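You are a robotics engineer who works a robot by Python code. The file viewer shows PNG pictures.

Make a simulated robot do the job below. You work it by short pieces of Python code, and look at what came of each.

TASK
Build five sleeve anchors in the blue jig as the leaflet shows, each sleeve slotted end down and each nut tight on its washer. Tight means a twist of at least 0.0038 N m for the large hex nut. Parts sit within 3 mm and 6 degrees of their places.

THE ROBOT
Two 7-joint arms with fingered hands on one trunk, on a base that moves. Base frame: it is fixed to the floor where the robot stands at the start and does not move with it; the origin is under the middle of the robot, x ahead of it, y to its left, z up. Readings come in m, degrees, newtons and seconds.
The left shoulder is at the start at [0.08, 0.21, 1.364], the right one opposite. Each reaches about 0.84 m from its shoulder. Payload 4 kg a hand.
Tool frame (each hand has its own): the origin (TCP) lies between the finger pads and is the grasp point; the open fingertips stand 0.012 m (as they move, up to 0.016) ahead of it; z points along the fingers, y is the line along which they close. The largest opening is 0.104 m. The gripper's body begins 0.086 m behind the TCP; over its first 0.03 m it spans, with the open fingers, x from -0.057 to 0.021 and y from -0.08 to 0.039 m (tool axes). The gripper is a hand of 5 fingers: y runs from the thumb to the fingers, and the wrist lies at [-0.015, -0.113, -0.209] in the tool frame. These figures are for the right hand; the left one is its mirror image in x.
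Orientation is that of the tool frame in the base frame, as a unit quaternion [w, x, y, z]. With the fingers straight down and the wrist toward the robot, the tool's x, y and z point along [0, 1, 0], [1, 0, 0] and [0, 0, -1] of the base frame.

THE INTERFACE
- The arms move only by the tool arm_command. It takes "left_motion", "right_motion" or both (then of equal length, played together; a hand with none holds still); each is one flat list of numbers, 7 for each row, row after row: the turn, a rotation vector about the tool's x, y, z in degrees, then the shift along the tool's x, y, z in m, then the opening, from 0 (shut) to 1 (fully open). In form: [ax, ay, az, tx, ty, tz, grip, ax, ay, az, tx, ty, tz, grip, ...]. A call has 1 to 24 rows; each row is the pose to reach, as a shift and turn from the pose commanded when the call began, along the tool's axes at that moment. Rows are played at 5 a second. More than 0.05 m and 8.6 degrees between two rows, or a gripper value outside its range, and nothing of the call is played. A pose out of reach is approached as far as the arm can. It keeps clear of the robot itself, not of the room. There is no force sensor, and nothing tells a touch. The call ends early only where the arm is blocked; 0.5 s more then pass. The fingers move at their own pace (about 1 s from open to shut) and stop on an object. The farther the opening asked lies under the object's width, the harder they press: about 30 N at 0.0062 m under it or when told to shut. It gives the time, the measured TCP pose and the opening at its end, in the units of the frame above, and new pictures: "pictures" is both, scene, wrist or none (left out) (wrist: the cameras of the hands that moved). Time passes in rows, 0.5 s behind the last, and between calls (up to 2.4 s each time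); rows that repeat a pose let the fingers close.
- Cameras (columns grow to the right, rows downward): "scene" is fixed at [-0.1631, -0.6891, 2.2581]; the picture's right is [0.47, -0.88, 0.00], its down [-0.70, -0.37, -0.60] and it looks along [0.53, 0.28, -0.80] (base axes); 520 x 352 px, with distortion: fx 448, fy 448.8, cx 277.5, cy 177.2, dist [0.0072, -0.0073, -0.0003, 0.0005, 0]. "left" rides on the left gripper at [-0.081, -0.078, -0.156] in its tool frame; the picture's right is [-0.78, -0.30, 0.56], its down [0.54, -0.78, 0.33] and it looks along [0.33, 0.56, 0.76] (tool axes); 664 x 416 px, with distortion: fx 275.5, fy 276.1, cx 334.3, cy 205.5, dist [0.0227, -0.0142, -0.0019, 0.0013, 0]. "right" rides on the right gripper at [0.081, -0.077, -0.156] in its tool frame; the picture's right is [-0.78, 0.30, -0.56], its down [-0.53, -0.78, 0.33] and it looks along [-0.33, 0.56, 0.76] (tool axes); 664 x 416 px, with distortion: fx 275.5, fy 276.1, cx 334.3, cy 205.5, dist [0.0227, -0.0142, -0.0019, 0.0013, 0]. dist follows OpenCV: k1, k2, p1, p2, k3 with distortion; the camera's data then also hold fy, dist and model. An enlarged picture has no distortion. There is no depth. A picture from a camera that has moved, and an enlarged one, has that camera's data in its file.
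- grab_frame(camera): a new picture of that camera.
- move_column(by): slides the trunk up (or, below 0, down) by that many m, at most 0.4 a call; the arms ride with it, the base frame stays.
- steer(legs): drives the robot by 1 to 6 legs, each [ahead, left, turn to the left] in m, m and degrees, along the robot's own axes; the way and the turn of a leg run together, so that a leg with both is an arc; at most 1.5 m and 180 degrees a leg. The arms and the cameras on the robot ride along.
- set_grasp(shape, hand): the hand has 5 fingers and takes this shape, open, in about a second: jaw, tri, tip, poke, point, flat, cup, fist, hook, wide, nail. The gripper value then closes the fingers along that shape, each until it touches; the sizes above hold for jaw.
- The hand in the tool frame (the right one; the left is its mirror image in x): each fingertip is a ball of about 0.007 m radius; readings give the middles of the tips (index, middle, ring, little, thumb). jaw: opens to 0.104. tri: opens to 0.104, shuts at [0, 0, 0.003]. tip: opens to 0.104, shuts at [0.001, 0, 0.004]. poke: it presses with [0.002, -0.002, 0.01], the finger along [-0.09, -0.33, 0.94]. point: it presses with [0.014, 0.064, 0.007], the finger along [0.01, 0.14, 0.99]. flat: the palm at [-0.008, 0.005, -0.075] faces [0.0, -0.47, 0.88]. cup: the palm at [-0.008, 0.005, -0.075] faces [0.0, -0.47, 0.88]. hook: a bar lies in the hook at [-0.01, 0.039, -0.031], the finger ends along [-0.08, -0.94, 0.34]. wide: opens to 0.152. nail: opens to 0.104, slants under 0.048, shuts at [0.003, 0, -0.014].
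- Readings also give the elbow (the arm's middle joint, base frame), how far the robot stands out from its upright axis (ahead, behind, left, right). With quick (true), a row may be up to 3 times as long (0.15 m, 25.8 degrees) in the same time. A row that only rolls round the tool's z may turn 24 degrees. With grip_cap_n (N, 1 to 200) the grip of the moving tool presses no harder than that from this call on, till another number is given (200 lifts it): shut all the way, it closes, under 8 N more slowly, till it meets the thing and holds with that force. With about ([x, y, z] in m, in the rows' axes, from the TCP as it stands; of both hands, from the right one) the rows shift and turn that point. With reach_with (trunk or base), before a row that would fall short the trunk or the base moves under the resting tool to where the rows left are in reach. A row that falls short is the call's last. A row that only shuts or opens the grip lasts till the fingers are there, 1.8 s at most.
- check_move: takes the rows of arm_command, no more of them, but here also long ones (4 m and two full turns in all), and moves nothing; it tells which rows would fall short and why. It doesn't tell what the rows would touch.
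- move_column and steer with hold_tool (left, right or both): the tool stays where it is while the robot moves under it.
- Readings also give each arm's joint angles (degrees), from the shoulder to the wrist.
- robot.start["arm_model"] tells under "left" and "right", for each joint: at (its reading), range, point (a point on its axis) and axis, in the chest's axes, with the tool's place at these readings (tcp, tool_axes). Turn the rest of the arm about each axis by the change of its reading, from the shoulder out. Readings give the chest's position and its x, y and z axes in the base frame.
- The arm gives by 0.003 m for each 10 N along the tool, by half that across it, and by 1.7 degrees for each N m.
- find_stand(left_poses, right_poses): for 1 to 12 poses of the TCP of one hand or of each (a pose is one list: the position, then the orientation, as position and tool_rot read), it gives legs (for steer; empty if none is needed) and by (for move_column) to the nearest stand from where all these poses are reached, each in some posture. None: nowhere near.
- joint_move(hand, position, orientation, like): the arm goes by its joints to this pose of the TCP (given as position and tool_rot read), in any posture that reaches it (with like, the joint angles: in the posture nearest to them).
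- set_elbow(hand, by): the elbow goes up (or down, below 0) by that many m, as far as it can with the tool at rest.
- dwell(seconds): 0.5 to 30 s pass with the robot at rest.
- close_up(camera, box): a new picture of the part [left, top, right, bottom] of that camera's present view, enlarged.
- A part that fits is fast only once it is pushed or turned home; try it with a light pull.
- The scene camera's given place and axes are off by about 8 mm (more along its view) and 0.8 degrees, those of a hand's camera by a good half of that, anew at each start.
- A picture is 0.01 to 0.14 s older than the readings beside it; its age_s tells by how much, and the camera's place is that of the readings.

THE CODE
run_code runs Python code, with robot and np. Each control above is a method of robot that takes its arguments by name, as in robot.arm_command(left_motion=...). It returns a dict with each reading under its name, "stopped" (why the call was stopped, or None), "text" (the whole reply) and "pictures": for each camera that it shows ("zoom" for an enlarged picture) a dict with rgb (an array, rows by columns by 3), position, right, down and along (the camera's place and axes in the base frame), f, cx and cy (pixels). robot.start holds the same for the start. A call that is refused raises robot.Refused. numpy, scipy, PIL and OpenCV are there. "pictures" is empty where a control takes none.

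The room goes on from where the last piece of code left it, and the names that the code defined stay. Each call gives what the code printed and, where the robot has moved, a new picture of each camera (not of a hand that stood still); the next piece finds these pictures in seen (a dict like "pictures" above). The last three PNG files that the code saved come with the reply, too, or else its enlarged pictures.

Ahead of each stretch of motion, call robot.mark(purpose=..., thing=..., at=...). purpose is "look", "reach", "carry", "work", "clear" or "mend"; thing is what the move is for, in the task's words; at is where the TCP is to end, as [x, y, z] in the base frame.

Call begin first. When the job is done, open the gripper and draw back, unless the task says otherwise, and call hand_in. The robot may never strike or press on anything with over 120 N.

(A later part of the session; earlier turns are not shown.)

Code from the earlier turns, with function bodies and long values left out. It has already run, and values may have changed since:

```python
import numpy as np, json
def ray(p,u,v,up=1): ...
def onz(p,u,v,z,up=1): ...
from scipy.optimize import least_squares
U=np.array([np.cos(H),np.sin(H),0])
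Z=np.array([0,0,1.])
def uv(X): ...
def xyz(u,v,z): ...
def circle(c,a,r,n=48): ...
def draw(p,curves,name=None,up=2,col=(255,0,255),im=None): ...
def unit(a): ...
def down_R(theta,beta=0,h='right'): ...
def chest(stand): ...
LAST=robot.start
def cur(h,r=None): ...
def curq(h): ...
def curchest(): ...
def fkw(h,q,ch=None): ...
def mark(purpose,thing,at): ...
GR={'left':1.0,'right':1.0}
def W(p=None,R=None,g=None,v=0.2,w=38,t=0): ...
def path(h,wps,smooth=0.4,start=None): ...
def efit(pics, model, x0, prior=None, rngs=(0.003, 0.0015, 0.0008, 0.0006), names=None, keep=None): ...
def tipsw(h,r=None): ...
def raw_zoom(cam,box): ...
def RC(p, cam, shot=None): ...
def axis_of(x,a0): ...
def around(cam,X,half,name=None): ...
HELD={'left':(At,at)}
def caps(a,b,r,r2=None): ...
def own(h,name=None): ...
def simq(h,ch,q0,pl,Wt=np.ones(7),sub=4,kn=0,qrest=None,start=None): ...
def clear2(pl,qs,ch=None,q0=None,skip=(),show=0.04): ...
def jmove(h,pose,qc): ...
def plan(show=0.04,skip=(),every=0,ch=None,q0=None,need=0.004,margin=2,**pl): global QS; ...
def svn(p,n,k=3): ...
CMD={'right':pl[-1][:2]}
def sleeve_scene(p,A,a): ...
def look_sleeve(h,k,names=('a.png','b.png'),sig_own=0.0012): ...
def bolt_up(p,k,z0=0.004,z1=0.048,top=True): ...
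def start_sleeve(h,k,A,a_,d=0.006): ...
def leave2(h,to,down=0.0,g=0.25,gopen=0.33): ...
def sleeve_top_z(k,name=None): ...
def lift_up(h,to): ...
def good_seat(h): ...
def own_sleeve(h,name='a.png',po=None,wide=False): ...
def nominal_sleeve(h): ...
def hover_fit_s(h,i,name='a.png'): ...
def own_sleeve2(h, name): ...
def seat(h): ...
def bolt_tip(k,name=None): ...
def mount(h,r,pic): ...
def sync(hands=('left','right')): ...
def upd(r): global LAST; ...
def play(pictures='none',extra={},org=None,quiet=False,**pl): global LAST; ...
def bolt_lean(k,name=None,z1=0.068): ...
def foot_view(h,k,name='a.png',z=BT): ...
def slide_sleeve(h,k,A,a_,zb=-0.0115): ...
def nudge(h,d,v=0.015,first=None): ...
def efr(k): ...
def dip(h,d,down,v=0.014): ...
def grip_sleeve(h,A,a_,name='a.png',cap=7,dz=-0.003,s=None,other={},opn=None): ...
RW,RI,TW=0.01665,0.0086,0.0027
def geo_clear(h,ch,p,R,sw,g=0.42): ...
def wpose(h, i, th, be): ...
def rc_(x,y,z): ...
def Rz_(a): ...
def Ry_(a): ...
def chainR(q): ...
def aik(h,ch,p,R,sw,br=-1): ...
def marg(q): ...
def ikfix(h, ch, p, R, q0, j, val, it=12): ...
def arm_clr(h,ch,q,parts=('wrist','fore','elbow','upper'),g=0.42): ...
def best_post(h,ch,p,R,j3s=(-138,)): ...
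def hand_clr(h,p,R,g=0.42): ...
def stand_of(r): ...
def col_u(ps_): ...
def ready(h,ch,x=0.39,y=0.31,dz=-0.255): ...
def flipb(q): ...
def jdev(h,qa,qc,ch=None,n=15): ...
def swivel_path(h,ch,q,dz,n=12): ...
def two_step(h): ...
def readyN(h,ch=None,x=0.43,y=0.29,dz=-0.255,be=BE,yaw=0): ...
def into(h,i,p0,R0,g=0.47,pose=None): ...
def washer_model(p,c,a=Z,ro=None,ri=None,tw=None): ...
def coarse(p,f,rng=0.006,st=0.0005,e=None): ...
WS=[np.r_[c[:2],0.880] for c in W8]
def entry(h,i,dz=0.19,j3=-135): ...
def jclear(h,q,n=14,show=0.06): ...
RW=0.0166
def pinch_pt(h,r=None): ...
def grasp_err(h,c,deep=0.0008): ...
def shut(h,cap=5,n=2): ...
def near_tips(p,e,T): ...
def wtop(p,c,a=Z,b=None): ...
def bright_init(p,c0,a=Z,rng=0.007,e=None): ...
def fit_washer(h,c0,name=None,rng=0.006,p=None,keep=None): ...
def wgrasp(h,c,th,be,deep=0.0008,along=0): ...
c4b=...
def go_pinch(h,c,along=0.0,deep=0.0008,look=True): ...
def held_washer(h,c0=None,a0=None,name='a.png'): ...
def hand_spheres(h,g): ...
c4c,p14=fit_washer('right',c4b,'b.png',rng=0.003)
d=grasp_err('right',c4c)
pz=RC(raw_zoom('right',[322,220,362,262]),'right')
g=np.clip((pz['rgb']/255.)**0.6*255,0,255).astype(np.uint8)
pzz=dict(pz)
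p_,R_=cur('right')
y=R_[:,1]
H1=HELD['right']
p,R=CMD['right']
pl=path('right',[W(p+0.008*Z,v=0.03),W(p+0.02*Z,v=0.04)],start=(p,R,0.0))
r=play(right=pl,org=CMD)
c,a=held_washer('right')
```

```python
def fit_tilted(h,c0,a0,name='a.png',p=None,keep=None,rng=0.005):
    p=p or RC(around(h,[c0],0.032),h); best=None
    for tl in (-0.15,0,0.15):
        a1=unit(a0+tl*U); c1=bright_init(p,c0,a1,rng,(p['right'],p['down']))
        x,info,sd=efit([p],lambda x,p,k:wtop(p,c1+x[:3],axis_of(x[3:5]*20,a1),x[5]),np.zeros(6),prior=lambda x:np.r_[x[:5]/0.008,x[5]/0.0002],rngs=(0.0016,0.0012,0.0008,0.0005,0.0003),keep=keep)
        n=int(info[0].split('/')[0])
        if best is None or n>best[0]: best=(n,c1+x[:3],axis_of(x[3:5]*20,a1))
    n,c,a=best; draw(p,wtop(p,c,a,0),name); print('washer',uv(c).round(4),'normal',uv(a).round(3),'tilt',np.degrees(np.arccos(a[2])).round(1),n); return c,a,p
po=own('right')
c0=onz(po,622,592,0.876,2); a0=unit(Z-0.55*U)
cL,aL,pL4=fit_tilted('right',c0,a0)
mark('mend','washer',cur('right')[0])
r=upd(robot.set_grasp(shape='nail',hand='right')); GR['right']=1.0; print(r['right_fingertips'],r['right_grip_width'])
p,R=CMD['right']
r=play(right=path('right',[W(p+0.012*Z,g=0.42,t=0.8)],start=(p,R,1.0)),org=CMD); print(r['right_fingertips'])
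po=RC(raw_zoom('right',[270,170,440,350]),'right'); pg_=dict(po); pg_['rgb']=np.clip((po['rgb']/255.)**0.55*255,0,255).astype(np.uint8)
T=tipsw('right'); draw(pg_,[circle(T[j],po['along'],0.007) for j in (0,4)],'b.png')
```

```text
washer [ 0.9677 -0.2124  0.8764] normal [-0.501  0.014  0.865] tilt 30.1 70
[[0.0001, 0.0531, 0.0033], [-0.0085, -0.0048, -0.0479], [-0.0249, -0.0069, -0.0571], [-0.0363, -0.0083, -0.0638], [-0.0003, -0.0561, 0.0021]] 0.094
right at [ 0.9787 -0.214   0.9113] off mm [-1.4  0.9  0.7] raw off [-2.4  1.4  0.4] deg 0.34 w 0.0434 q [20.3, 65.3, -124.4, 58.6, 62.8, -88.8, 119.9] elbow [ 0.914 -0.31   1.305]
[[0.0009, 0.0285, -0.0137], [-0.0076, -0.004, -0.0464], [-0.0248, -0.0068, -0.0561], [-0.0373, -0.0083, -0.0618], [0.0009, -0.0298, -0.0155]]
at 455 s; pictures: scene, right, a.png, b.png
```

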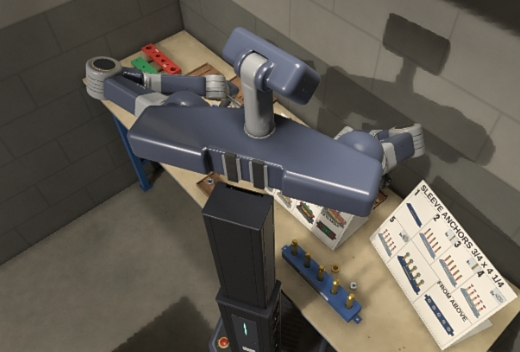

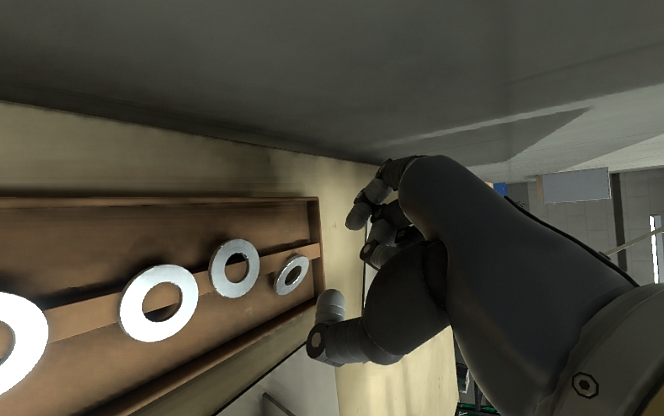

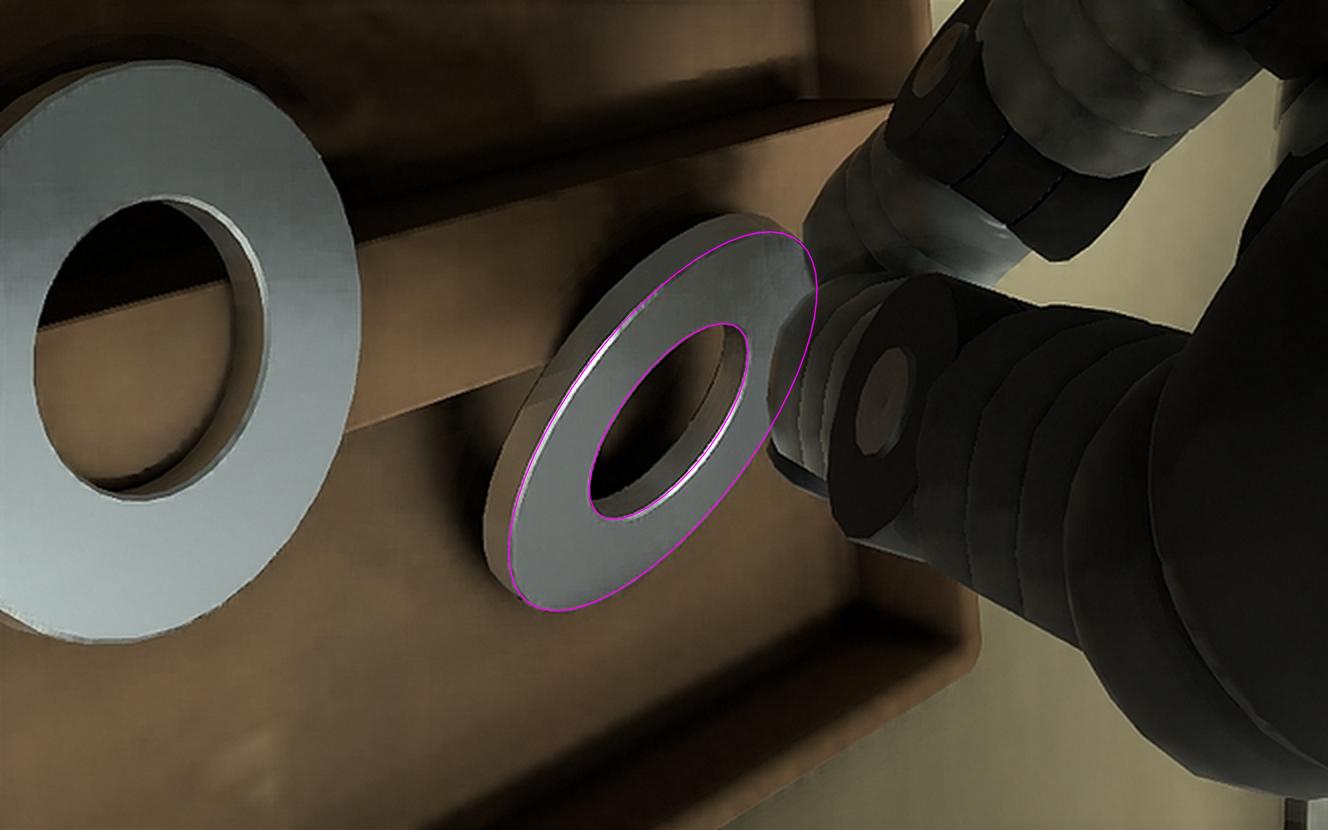

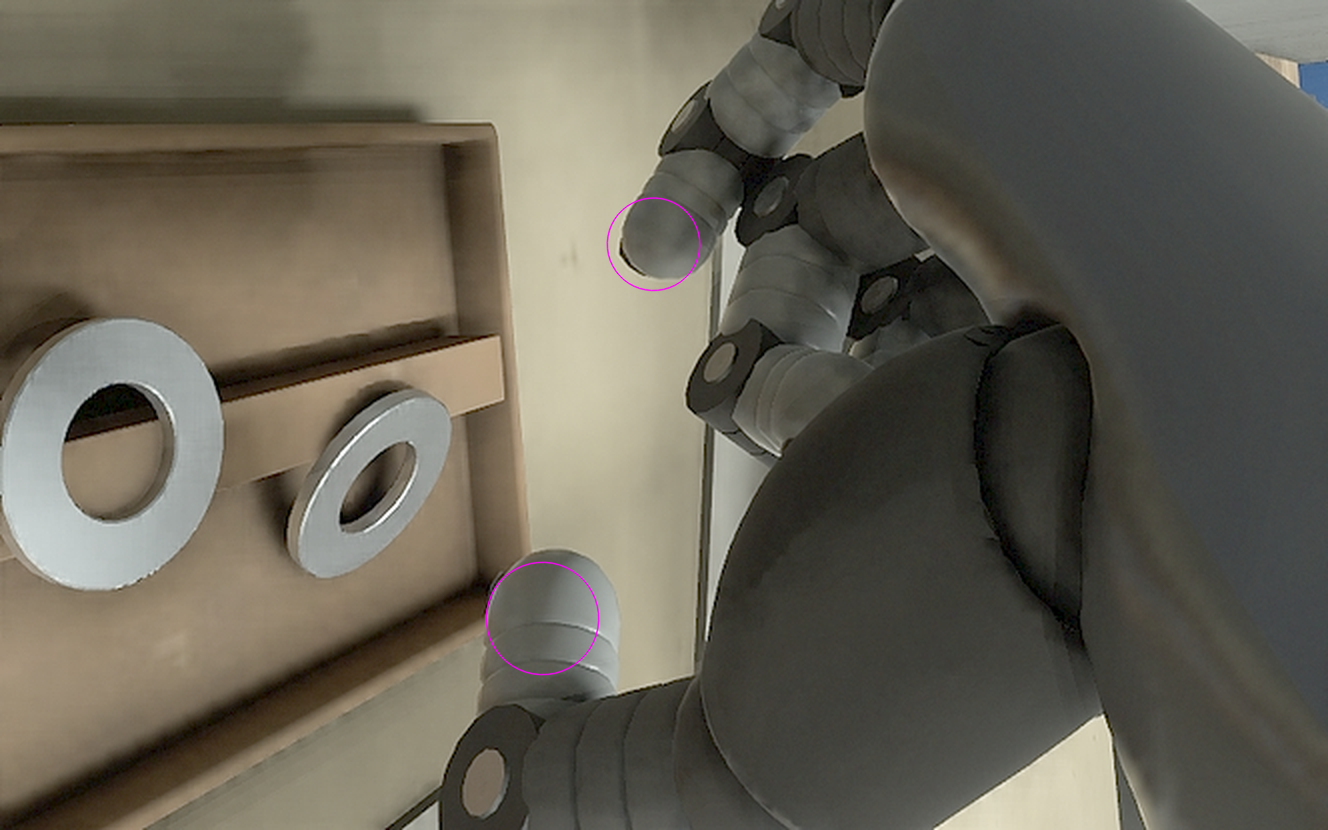

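```python
def gam(p,g=0.55): q=dict(p); q['rgb']=np.clip((p['rgb']/255.)**g*255,0,255).astype(np.uint8); return q
def on_tool_x(h,p,px,x,up=2,dc=None):
    p_,R_=cur(h); o,d=ray(p,*px,up); o=R_.T@(o-p_)-(DT[h] if dc is None else dc); d=R_.T@d; return o+d*(x-o[0])/d[0]
DT={'right':np.array([0.0006,0.0003,-0.004]),'left':np.zeros(3)}
for nm,px,x in (('index DIP',(688,115),0.009),('index PIP',(780,12),0.012),('thumb IP',(490,780),0.0095),('index tip',(666,234),0.0005),('thumb tip',(554,615),0.0005)): print(nm,(on_tool_x('right',po,px,x)*1000).round(1))
za=gam(RC(raw_zoom('right',[340,195,385,240]),'right')); zb=gam(RC(raw_zoom('right',[300,283,355,335]),'right'))
svn(za,'a.png',2); svn(zb,'b.png',2)
```

```text
index DIP [  9.   41.2 -23.3]
index PIP [ 12.   47.5 -44.2]
thumb IP [  9.5 -52.3 -27.2]
index tip [  0.5  28.7 -12.9]
thumb tip [  0.5 -30.  -14.4]
at 457 s; pictures: a.png, b.png
```

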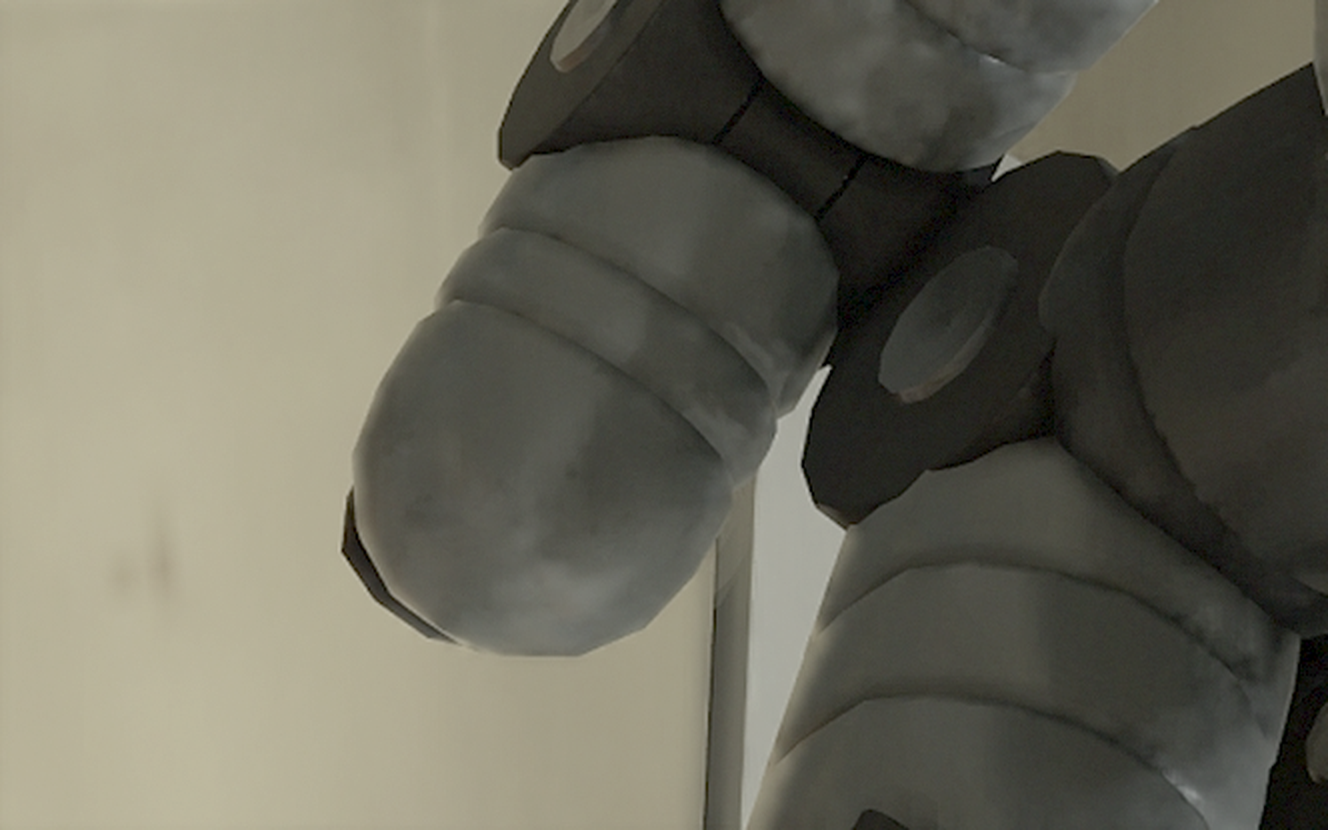

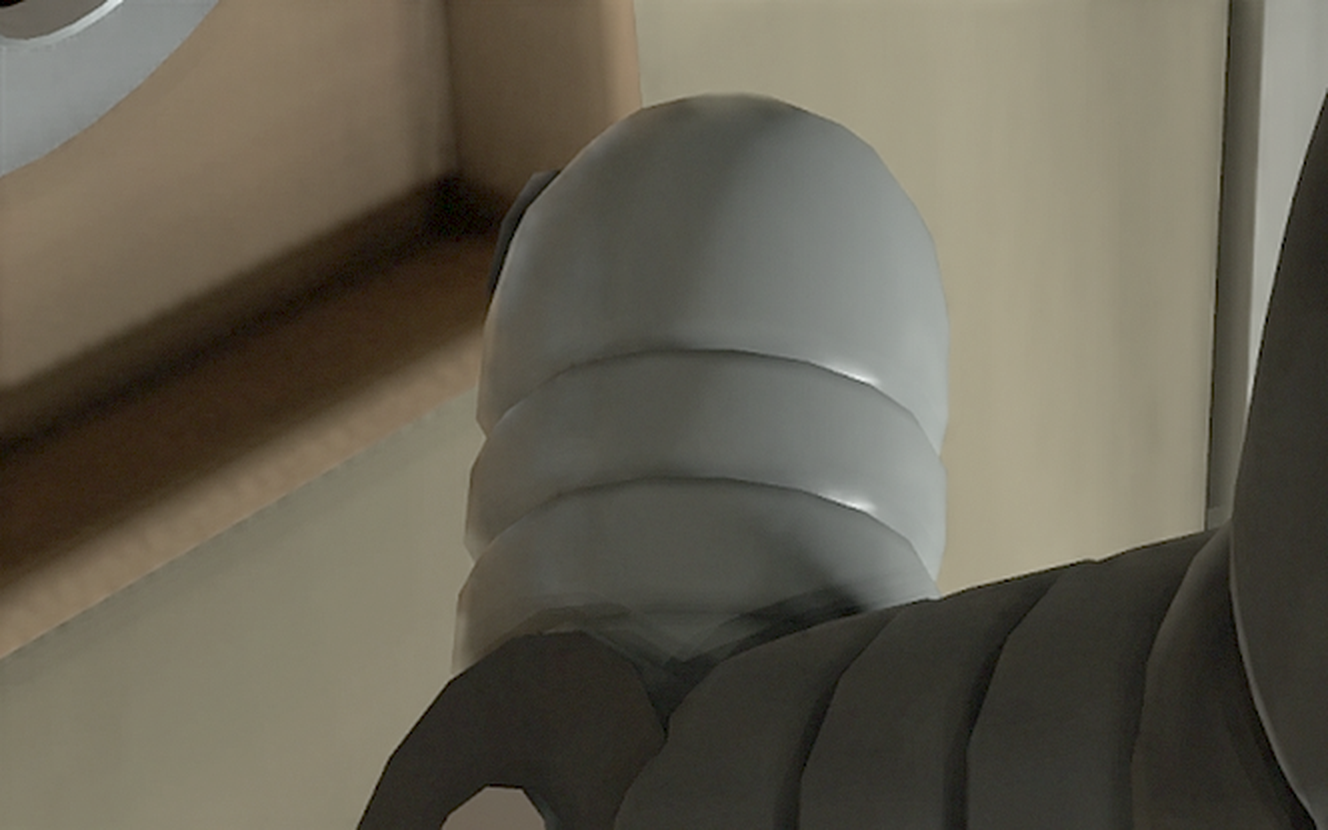

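```python
Rm=np.c_[pz['right'],pz['down'],pz['along']]
# tool pose at the time of that close-up
def tool_of(h,p_ref_pic,pic):
    # ref: a picture of the same kind taken now
    return None
pn=RC(raw_zoom('right',[322,220,362,262]),'right'); p_,R_=cur('right'); Rn=np.c_[pn['right'],pn['down'],pn['along']]
D=Rm@Rn.T; Rt=D@R_; pt=np.array(pz['position'])+D@(p_-pn['position'])
cw,aw=pt+Rt@H1[0],Rt@H1[1]
y=unit(Rt[:,1]-aw*(aw@Rt[:,1])); e=np.cross(y,aw); e*=np.sign(e@Rt[:,0])
Pts=[]
for px in ((597,392),(602,412),(612,435),(640,475),(665,492),(690,503)):
    o,d=ray(pz,*px,2); X=o+d*((cw-o)@aw)/(d@aw); Pts.append(X); print((np.array([(X-cw)@e,(X-cw)@y])*1000).round(2))
o,d=ray(pz,626,325,2)
for rr in (0.0066,):
    s=least_squares(lambda t:[np.linalg.norm(X-(o+d*t[0]))-rr for X in Pts],[np.linalg.norm(cw-o)+0.012]); B=o+d*s.x[0]
    print('ball centre e,y,up from mid-plane',(np.array([(B-cw)@e,(B-cw)@y,(B-cw)@aw+TW/2])*1000).round(2),(s.fun*1000).round(2),'in tool',(Rt.T@(B-pt)*1000).round(1))
```

```text
[ 2.83 16.21]
[ 2.17 15.78]
[ 1.19 15.45]
[-1.12 15.23]
[-2.85 15.6 ]
[-4.49 16.17]
ball centre e,y,up from mid-plane [-0.49 21.33 -1.05] [-0.04  0.   -0.03 -0.01  0.04  0.36] in tool [-1.1 22.6  1. ]
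at 459 s; pictures: 998_zoom.png
```

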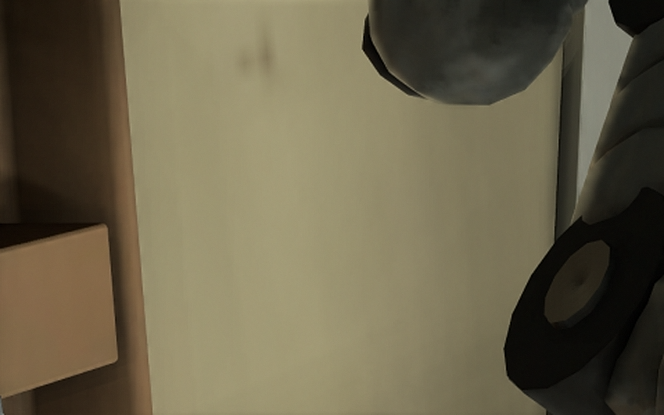

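```python
def npose(h,i,th,be=0,c=None):
    c=WS[i] if c is None else c
    R=wpose(h,0,th,be)[1]; return c-TW*Z-R@np.array([0,0,-0.0055]),R
def post_scan(h,ch,p,R,j3s):
    out=[]
    for j3 in j3s:
        c=[aik(h,ch,p,R,sw) for sw in range(20,171,10)]
        if c[0][2]>0.59: return []
        q0=min(c,key=lambda t:abs(np.degrees(t[0][2])-j3)+(1000 if t[0][1]<0 else 0))[0]
        q,e=ikfix(h,ch,p,R,q0,2,np.radians(j3))
        if e>1e-3: continue
        if q[5]>0: q=flipb(q)
        q[[4,6]]=(q[[4,6]]+np.pi)%(2*np.pi)-np.pi
        out.append((round(arm_clr(h,ch,q)[0]*1000),np.degrees(q).round(0).astype(int).tolist()))
    return out
for h,th,iis,stands in (('left',-82,(0,4),[(0.487,-0.19,-15),(0.467,-0.19,-30),(0.44,-0.19,-45)]),('right',82,(0,2,3),[(0.467,-0.195,30),(0.44,-0.19,45)])):
    print(h,th,'hand',hand_clr(h,*npose(h,iis[0],th)),hand_clr(h,*npose(h,iis[-1],th)))
    for st in stands:
        for zc in (1.42,1.32):
            for i in iis: print('  ',st,zc,i,post_scan(h,chest((*st,zc)),*npose(h,i,th),(-90,-110,-130)))
```

```text
left -82 hand [54, 288, 28] [49, 110, 29]
   (0.487, -0.19, -15) 1.42 0 [(-30, [71, 41, -90, 56, 88, -59, -91]), (-6, [68, 52, -110, 56, 111, -48, -93]), (24, [60, 63, -130, 56, 143, -38, -105])]
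   (0.487, -0.19, -15) 1.42 4 [(-17, [40, 40, -90, 57, 81, -41, -62]), (15, [37, 52, -110, 57, 104, -30, -63]), (38, [30, 63, -130, 57, 144, -19, -81])]
   (0.487, -0.19, -15) 1.32 0 [(-35, [78, 48, -90, 75, 85, -68, -76]), (-25, [74, 64, -110, 75, 108, -51, -78]), (15, [65, 79, -130, 75, 141, -37, -92])]
   (0.487, -0.19, -15) 1.32 4 [(-41, [47, 47, -90, 76, 73, -52, -45]), (0, [44, 64, -110, 76, 93, -35, -42]), (32, [34, 79, -130, 76, 130, -18, -57])]
   (0.467, -0.19, -30) 1.42 0 [(-34, [95, 39, -90, 59, 85, -64, -96]), (-9, [92, 52, -110, 59, 108, -52, -97]), (22, [84, 63, -130, 58, 139, -41, -107])]
   (0.467, -0.19, -30) 1.42 4 [(-29, [69, 34, -90, 65, 73, -48, -66]), (6, [65, 48, -110, 65, 93, -33, -63]), (37, [56, 62, -130, 65, 132, -19, -77])]
   (0.467, -0.19, -30) 1.32 0 [(-38, [101, 46, -90, 78, 84, -73, -81]), (-31, [98, 63, -110, 78, 107, -55, -83]), (12, [88, 79, -130, 78, 139, -40, -96])]
   (0.467, -0.19, -30) 1.32 4 [(-33, [75, 40, -90, 83, 68, -58, -50]), (-14, [70, 60, -110, 83, 87, -39, -44]), (32, [59, 78, -130, 83, 120, -18, -55])]
   (0.44, -0.19, -45) 1.42 0 [(-29, [112, 43, -90, 54, 90, -67, -103]), (-7, [109, 53, -110, 54, 112, -56, -105]), (19, [102, 64, -130, 54, 142, -47, -114])]
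   (0.44, -0.19, -45) 1.42 4 [(-36, [95, 32, -90, 67, 72, -54, -73]), (-5, [91, 47, -110, 67, 93, -39, -71]), (35, [81, 61, -130, 67, 130, -23, -83])]
   (0.44, -0.19, -45) 1.32 0 [(-42, [119, 49, -90, 73, 88, -75, -88]), (-30, [116, 65, -110, 73, 111, -59, -91]), (9, [107, 80, -130, 73, 142, -46, -103])]
   (0.44, -0.19, -45) 1.32 4 [(-44, [100, 38, -90, 85, 69, -64, -58]), (-27, [95, 59, -110, 85, 89, -43, -53]), (33, [83, 78, -130, 85, 123, -22, -65])]
right 82 hand [51, 218, 28] [50, 77, 26]
   (0.467, -0.195, 30) 1.42 0 [(7, [32, 44, -90, 50, 81, -32, -45]), (29, [30, 54, -110, 50, 103, -22, -46]), (34, [24, 64, -130, 50, 145, -13, -66])]
   (0.467, -0.195, 30) 1.42 2 [(11, [59, 36, -90, 63, 72, -43, -58]), (29, [56, 49, -110, 63, 93, -29, -55]), (38, [46, 62, -130, 63, 132, -15, -70])]
   (0.467, -0.195, 30) 1.42 3 [(22, [67, 35, -90, 64, 74, -47, -65]), (17, [63, 49, -110, 64, 95, -33, -62]), (20, [54, 62, -130, 64, 133, -18, -77])]
   (0.467, -0.195, 30) 1.32 0 [(1, [41, 51, -90, 70, 69, -43, -27]), (25, [38, 66, -110, 70, 86, -29, -21]), (26, [29, 79, -130, 70, 117, -13, -30])]
   (0.467, -0.195, 30) 1.32 2 [(26, [65, 42, -90, 81, 67, -54, -42]), (25, [61, 61, -110, 81, 84, -35, -35]), (31, [50, 79, -130, 81, 115, -15, -43])]
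   (0.467, -0.195, 30) 1.32 3 [(9, [73, 41, -90, 82, 69, -57, -49]), (5, [68, 61, -110, 82, 88, -38, -44]), (12, [57, 79, -130, 82, 122, -18, -55])]
   (0.44, -0.19, 45) 1.42 0 [(-9, [62, 39, -90, 58, 74, -37, -50]), (27, [59, 51, -110, 58, 94, -25, -47]), (33, [51, 63, -130, 58, 135, -13, -65])]
   (0.44, -0.19, 45) 1.42 2 [(-7, [87, 32, -90, 66, 70, -49, -66]), (17, [83, 47, -110, 66, 91, -35, -63]), (39, [73, 62, -130, 66, 128, -19, -75])]
   (0.44, -0.19, 45) 1.42 3 [(16, [94, 33, -90, 66, 73, -53, -73]), (24, [90, 47, -110, 66, 94, -38, -71]), (25, [80, 62, -130, 66, 131, -23, -83])]
   (0.44, -0.19, 45) 1.32 0 [(-14, [69, 46, -90, 77, 66, -49, -33]), (19, [65, 63, -110, 77, 83, -32, -26]), (26, [55, 79, -130, 77, 112, -14, -32])]
   (0.44, -0.19, 45) 1.32 2 [(11, [92, 39, -90, 85, 67, -60, -51]), (26, [88, 59, -110, 85, 86, -40, -44]), (34, [76, 78, -130, 85, 118, -19, -54])]
   (0.44, -0.19, 45) 1.32 3 [(18, [99, 39, -90, 85, 70, -63, -58]), (12, [94, 59, -110, 85, 90, -43, -53]), (17, [83, 78, -130, 85, 125, -22, -65])]
at 459 s; pictures: none, as the robot has not moved
```

```python
hand_spheres_tip=hand_spheres
def hand_spheres(h,g):
    if LAST[h+'_shape']!='nail' or g>0.47: return hand_spheres_tip(h,g)
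    yo=0.007+max(g,0.15)*0.052
    S=[caps((0,yo,-0.014),(0.002,yo+0.0125,-0.024),0.007,0.008),caps((0.002,yo+0.0125,-0.024),(0.005,yo+0.019,-0.045),0.008,0.009),caps((0.005,yo+0.019,-0.045),(0.009,0.028,-0.07),0.009,0.012)]
    S+=[caps((0,-yo,-0.015),(0,-yo-0.022,-0.028),0.008,0.011),caps((0,-yo-0.022,-0.028),(0,-0.045,-0.06),0.011,0.014),caps((0,-0.045,-0.06),(0,-0.035,-0.1),0.014,0.02)]
    S+=[caps((-0.01,0.022,-0.03),(-0.009,-0.004,-0.043),0.009),caps((-0.01,0.022,-0.03),(-0.01,0.028,-0.07),0.01)]
    S+=[caps((-0.027,0.022,-0.038),(-0.027,-0.005,-0.05),0.009),caps((-0.042,0.016,-0.045),(-0.038,-0.008,-0.058),0.009),caps((-0.027,0.022,-0.038),(-0.027,0.025,-0.07),0.01),caps((-0.042,0.016,-0.045),(-0.044,0.015,-0.07),0.01)]
    for x in (0.003,-0.017,-0.037): S.append(caps((x,0.018,-0.08),(x,-0.035,-0.12),0.02))
    S+=[caps((-0.015,-0.062,-0.141),(-0.015,-0.085,-0.171),0.04),np.array([[0.081,-0.077,-0.156,0.022]]),caps((0.02,-0.09,-0.17),(0.081,-0.077,-0.156),0.008)]
    S=np.vstack(S)
    if h=='left': S[:,0]*=-1
    return S
h='right'; p0,R0=cur(h); THN=84
pg,Rg=npose(h,1,THN)
wp=[W(xyz(0.985,-0.205,1.0),v=0.15),W(xyz(0.995,-0.17,1.045),down_R(-15,10),w=36),W(xyz(1.0,-0.11,1.045),down_R(35,0),w=36),W(pg+0.125*Z+0.012*U,Rg,w=36),W(pg+0.07*Z+0.006*U,v=0.12),W(pg+0.03*Z,v=0.08)]
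pl=path(h,wp); ok=plan(right=pl,every=3)
```

```text
right 29 rows; end q [  29.   75. -144.   63.   11.   11.   76.] miss 0.0 limit margin 1.0 (j3 row 22) max step 15.0
[[  21.   66. -124.   59.   63.  -89.  120.]
 [  24.   76. -121.   71.   66.  -96.  120.]
 [  30.   83. -122.   88.   57.  -89.  119.]
 [  35.   88. -124.   99.   46.  -76.  114.]
 [  40.   90. -127.  102.   38.  -59.  103.]
 [  43.   92. -130.  100.   33.  -38.   90.]
 [  39.   94. -137.   92.   34.  -16.   78.]
 [  31.   94. -146.   81.   18.    6.   84.]
 [  29.   84. -145.   71.   13.   11.   80.]
 [  29.   76. -144.   64.   11.   11.   77.]]
clearance: [('right hand wall', 11, 18), ('right hand card1', 20, 23), ('right wrist wall', 20, 23), ('right wrist card1', 20, 0), ('right fore wall', 32, 23), ('right fore card1', 37, 0)]
29 rows: every row is in reach
NOT OK
at 461 s; pictures: scene
```

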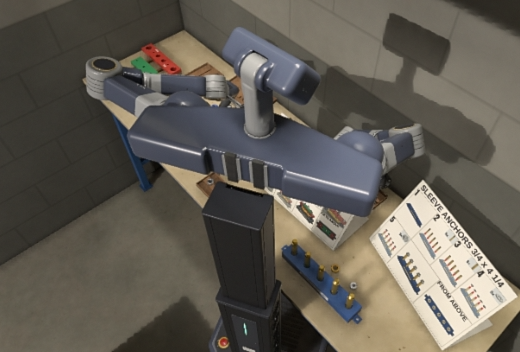

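```python
def entryN(h,pose,dz,j3,du=0.004):
    ch=curchest(); p,R=pose; c,q=post_scan(h,ch,p,R,(j3,))[0]; q,_=ikfix(h,ch,p,R,np.radians(q),2,np.radians(j3))
    p2=p+dz*Z+du*U; Q=simq(h,ch,q,path(h,[W(p2)],start=(p,R,0.5))); print(c,np.degrees(q).round(0),np.degrees(Q[-1]).round(0)); return (p2,R),Q[-1]
for j3 in (-112,-120):
  for dz in (0.13,0.16):
    pose,qe=entryN(h,(pg,Rg),dz,j3)
    for pr_ in (xyz(0.98,-0.2,1.03),xyz(0.96,-0.18,1.05)):
        rise=path(h,[W(xyz(0.982,-0.21,0.99),v=0.15),W(pr_,down_R(-25,15),v=0.15)]); q1=simq(h,curchest(),curq(h),rise)[-1]
        QJ=[q1+(qe-q1)*t for t in np.linspace(0,1,14)]; print('  ',np.degrees(q1).round(0),np.round(jdev(h,q1,qe)[:3],3),end=' ')
        clear2({h:[(*fkw(h,x),0.42) for x in QJ]},{h:QJ},show=0.035)
```

```text
25 [  41.   54. -112.   57.  103.  -25.  -53.] [  46.   75. -116.   79.   98.  -28.  -29.]
   [  32.   84. -123.   93.   56.  -89.  123.] [0.072 0.015 0.213] clearance: [('right wrist wall', 17, 13), ('right hand card1', 20, 6), ('right hand wall', 24, 13)]
   [  29.   85. -120.   96.   59.  -94.  125.] [0.073 0.007 0.208] clearance: [('right wrist wall', 17, 13), ('right hand card1', 23, 5), ('right hand wall', 24, 13)]
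25 [  41.   54. -112.   57.  103.  -25.  -53.] [  47.   79. -115.   83.   98.  -29.  -26.]
   [  32.   84. -123.   93.   56.  -89.  123.] [0.068 0.029 0.206] clearance: [('right wrist wall', 16, 13), ('right hand wall', 24, 13), ('right hand card1', 30, 5)]
   [  29.   85. -120.   96.   59.  -94.  125.] [0.069 0.02  0.199] clearance: [('right wrist wall', 16, 13), ('right hand wall', 24, 13), ('right hand card1', 32, 5)]
26 [  39.   59. -120.   57.  116.  -20.  -58.] [  41.   83. -127.   79.  116.  -18.  -37.]
   [  32.   84. -123.   93.   56.  -89.  123.] [0.087 0.015 0.239] clearance: [('right hand card1', 16, 5), ('right wrist wall', 18, 13), ('right hand wall', 24, 13)]
   [  29.   85. -120.   96.   59.  -94.  125.] [0.089 0.007 0.238] clearance: [('right hand card1', 17, 5), ('right wrist wall', 18, 13), ('right hand wall', 24, 13)]
26 [  39.   59. -120.   57.  116.  -20.  -58.] [  42.   88. -126.   83.  117.  -19.  -34.]
   [  32.   84. -123.   93.   56.  -89.  123.] [0.082 0.029 0.232] clearance: [('right wrist wall', 17, 13), ('right hand wall', 24, 13), ('right hand card1', 24, 5)]
   [  29.   85. -120.   96.   59.  -94.  125.] [0.083 0.02  0.228] clearance: [('right wrist wall', 17, 13), ('right hand wall', 24, 13), ('right hand card1', 24, 5)]
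at 461 s; pictures: none, as the robot has not moved
```

```python
THN=82; pg,Rg=npose(h,1,THN)
pose,qe=entryN(h,(pg,Rg),0.16,-115,du=0.002)
rise=path(h,[W(xyz(0.982,-0.21,0.99),v=0.15),W(xyz(0.965,-0.18,1.05),down_R(-25,15),v=0.15)])
if plan(right=rise):
    mark('reach','washer',pg); play(right=rise)
    if jclear(h,qe,show=0.04)>0.012:
        r=jmove(h,pose,qe); CMD[h]=pose
        c1,p15=fit_washer(h,WS[1],'a.png')
```

```text
29 [  41.   55. -115.   58.  103.  -22.  -49.] [  46.   82. -119.   84.   99.  -25.  -22.]
right 8 rows; end q [  29.   85. -120.   95.   59.  -94.  124.] miss 0.0 limit margin 19.0 (j6 row 4) max step 8.0
clearance: [('right wrist card1', 20, 1), ('right hand wall', 29, 2), ('right fore card1', 36, 0)]
8 rows: every row is in reach
right at [ 0.9662 -0.1801  1.0507] off mm [ 1.2 -0.1  0.7] raw off [ 0.  -1.   1.6] deg 0.25 w 0.0434 q [29.4, 85.6, -120.3, 95.8, 59.2, -93.5, 124.6] elbow [ 0.941 -0.357  1.404]
dev [0.069 0.019 0.196] min z 1.012
clearance: [('right wrist wall', 22, 13), ('right hand wall', 25, 13), ('right hand card1', 34, 5)]
right [ 0.9864 -0.0661  1.0321] [47.6, 78.6, -114.7, 84.7, 92.9, -28.8, -20.0] 469.3
washer at [ 0.9845 -0.0681  0.882 ] ['76/90'] edge 0.18 dist 0.3254
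at 470 s; pictures: scene, right, a.png
```

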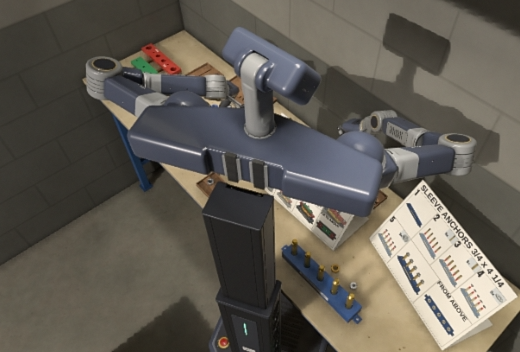

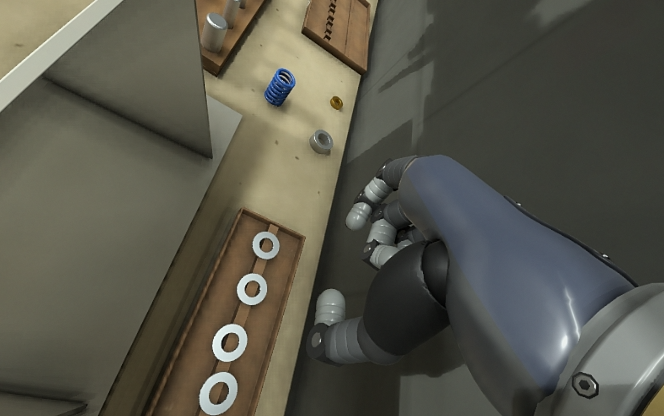

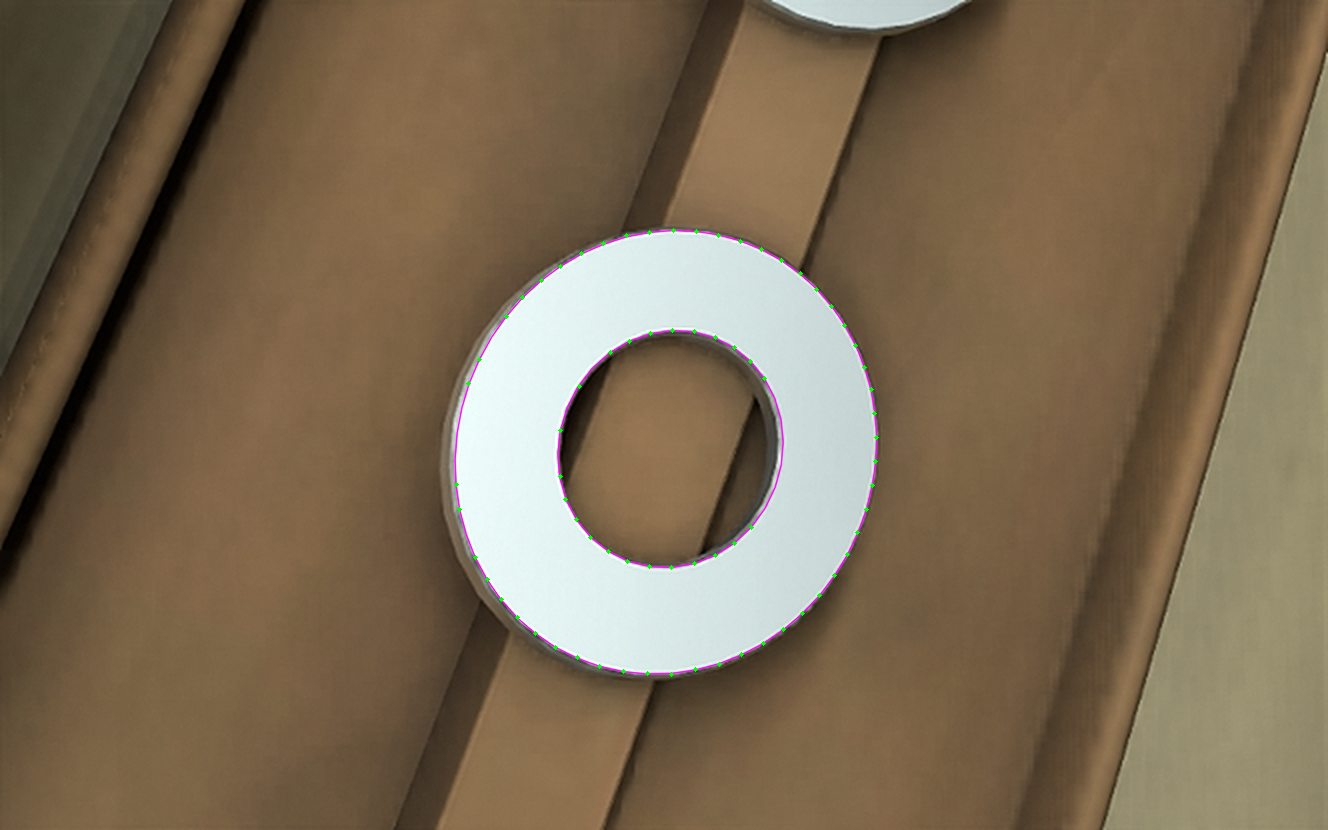

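```python
NP={'right':np.array([0.0004,0.0,-0.0094]),'left':np.array([0.0,0.0,-0.008])}
def nail_err(h,c):
    p,R=cur(h); d=c-TW*Z-(p+R@NP[h]); y=unit(R[:,1]*[1,1,0]); e=np.cross(y,Z); e*=np.sign(e@R[:,0])
    print('to go: side %.1f along %.1f up %.1f mm'%(d@e*1000,d@y*1000,d[2]*1000)); return d
pg=c1-TW*Z-Rg@NP[h]
pl=path(h,[W(pg+0.06*Z+0.003*U,Rg,g=0.39,v=0.13),W(pg+0.012*Z,v=0.07)])
if plan(right=pl):
    r=play(right=pl); print(r['right_fingertips'])
    c1b,p16=fit_washer(h,c1,'a.png',rng=0.004); nail_err(h,c1b)
```

```text
right 10 rows; end q [  43.   55. -113.   60.   99.  -23.  -46.] miss 0.0 limit margin 30.0 (j3 row 3) max step 4.0
clearance: [('right hand card1', 12, 3), ('right wrist wall', 21, 0), ('right hand wall', 23, 4), ('right hand table', 28, 9), ('right fore card1', 38, 9)]
10 rows: every row is in reach
right at [ 0.9854 -0.0681  0.8807] off mm [ 0.5  0.1 -1.1] raw off [ 0.1  0.5 -0.7] deg 0.25 w 0.0421 q [42.8, 55.6, -113.7, 60.4, 98.1, -23.2, -45.6] elbow [ 0.88  -0.416  1.256]
[[0.0013, 0.0277, -0.0137], [-0.0076, -0.004, -0.0464], [-0.0248, -0.0068, -0.0561], [-0.0373, -0.0083, -0.0618], [0.001, -0.0298, -0.0148]]
washer at [ 0.9849 -0.0687  0.8813] ['77/90'] edge -0.06 dist 0.1909
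to go: side 0.1 along -0.7 up -11.6 mm
at 475 s; pictures: scene, right, a.png
```

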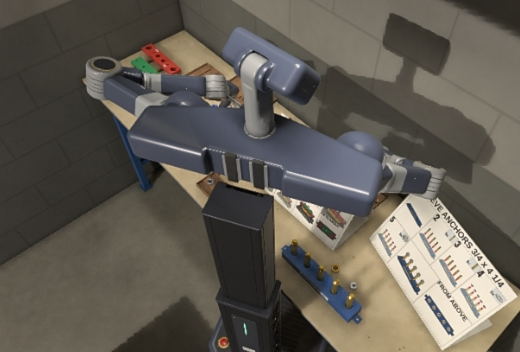

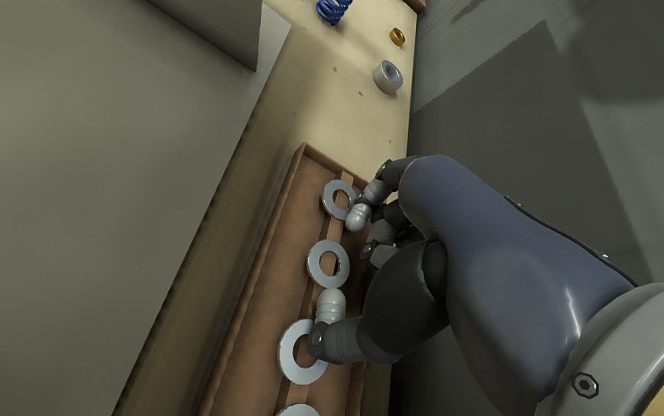

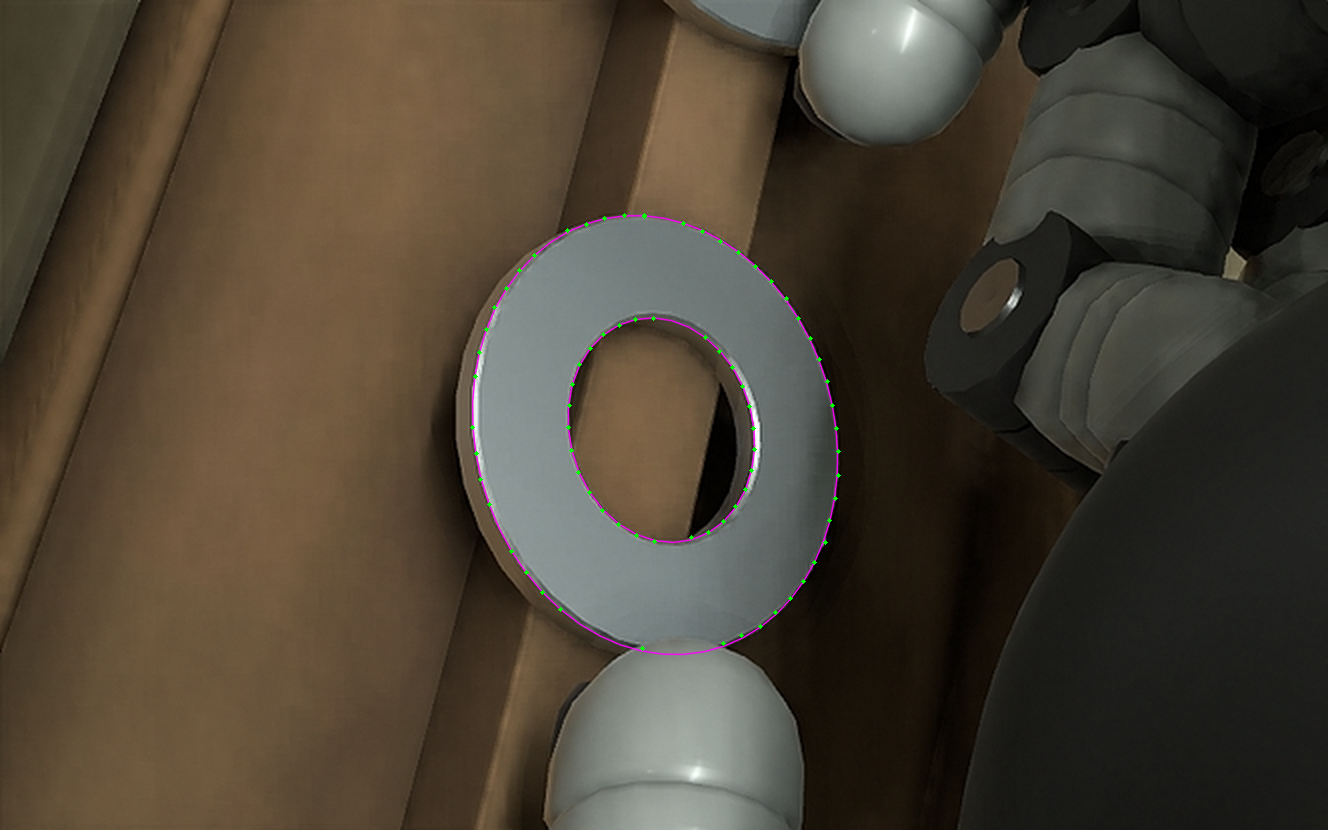

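```python
d=nail_err(h,c1b); p,R=CMD[h]
pl=path(h,[W(p+d*[1,1,0]+0.5*d[2]*Z,v=0.03),W(p+d-0.002*Z,v=0.02)],start=(p,R,GR[h]))
r=play(right=pl,org=CMD); print(r['right_fingertips'])
c1c,p17=fit_washer(h,c1b,'a.png',rng=0.004,keep=lambda p,e,n,k:~near_tips(p,e,tipsw(h)-0.003*cur(h)[1][:,2])); nail_err(h,c1c)
svn(gam(RC(raw_zoom(h,[305,195,385,330]),h),0.7),'b.png',2)
```

```text
to go: side 0.1 along -0.7 up -11.6 mm
right at [ 0.985  -0.0673  0.8693] off mm [0.2 1.5 1. ] raw off [0.9 0.1 0.9] deg 0.26 w 0.0415 q [42.1, 53.3, -112.0, 57.5, 98.9, -23.6, -49.0] elbow [ 0.876 -0.409  1.247]
[[0.0005, 0.0263, -0.0145], [-0.0076, -0.004, -0.0464], [-0.0248, -0.0068, -0.0561], [-0.0373, -0.0083, -0.0618], [0.001, -0.0298, -0.0148]]
washer at [ 0.9844 -0.0677  0.882 ] ['74/90'] edge -0.07 dist 0.1811
to go: side 0.1 along -0.4 up 0.6 mm
at 480 s; pictures: scene, right, a.png, b.png
```

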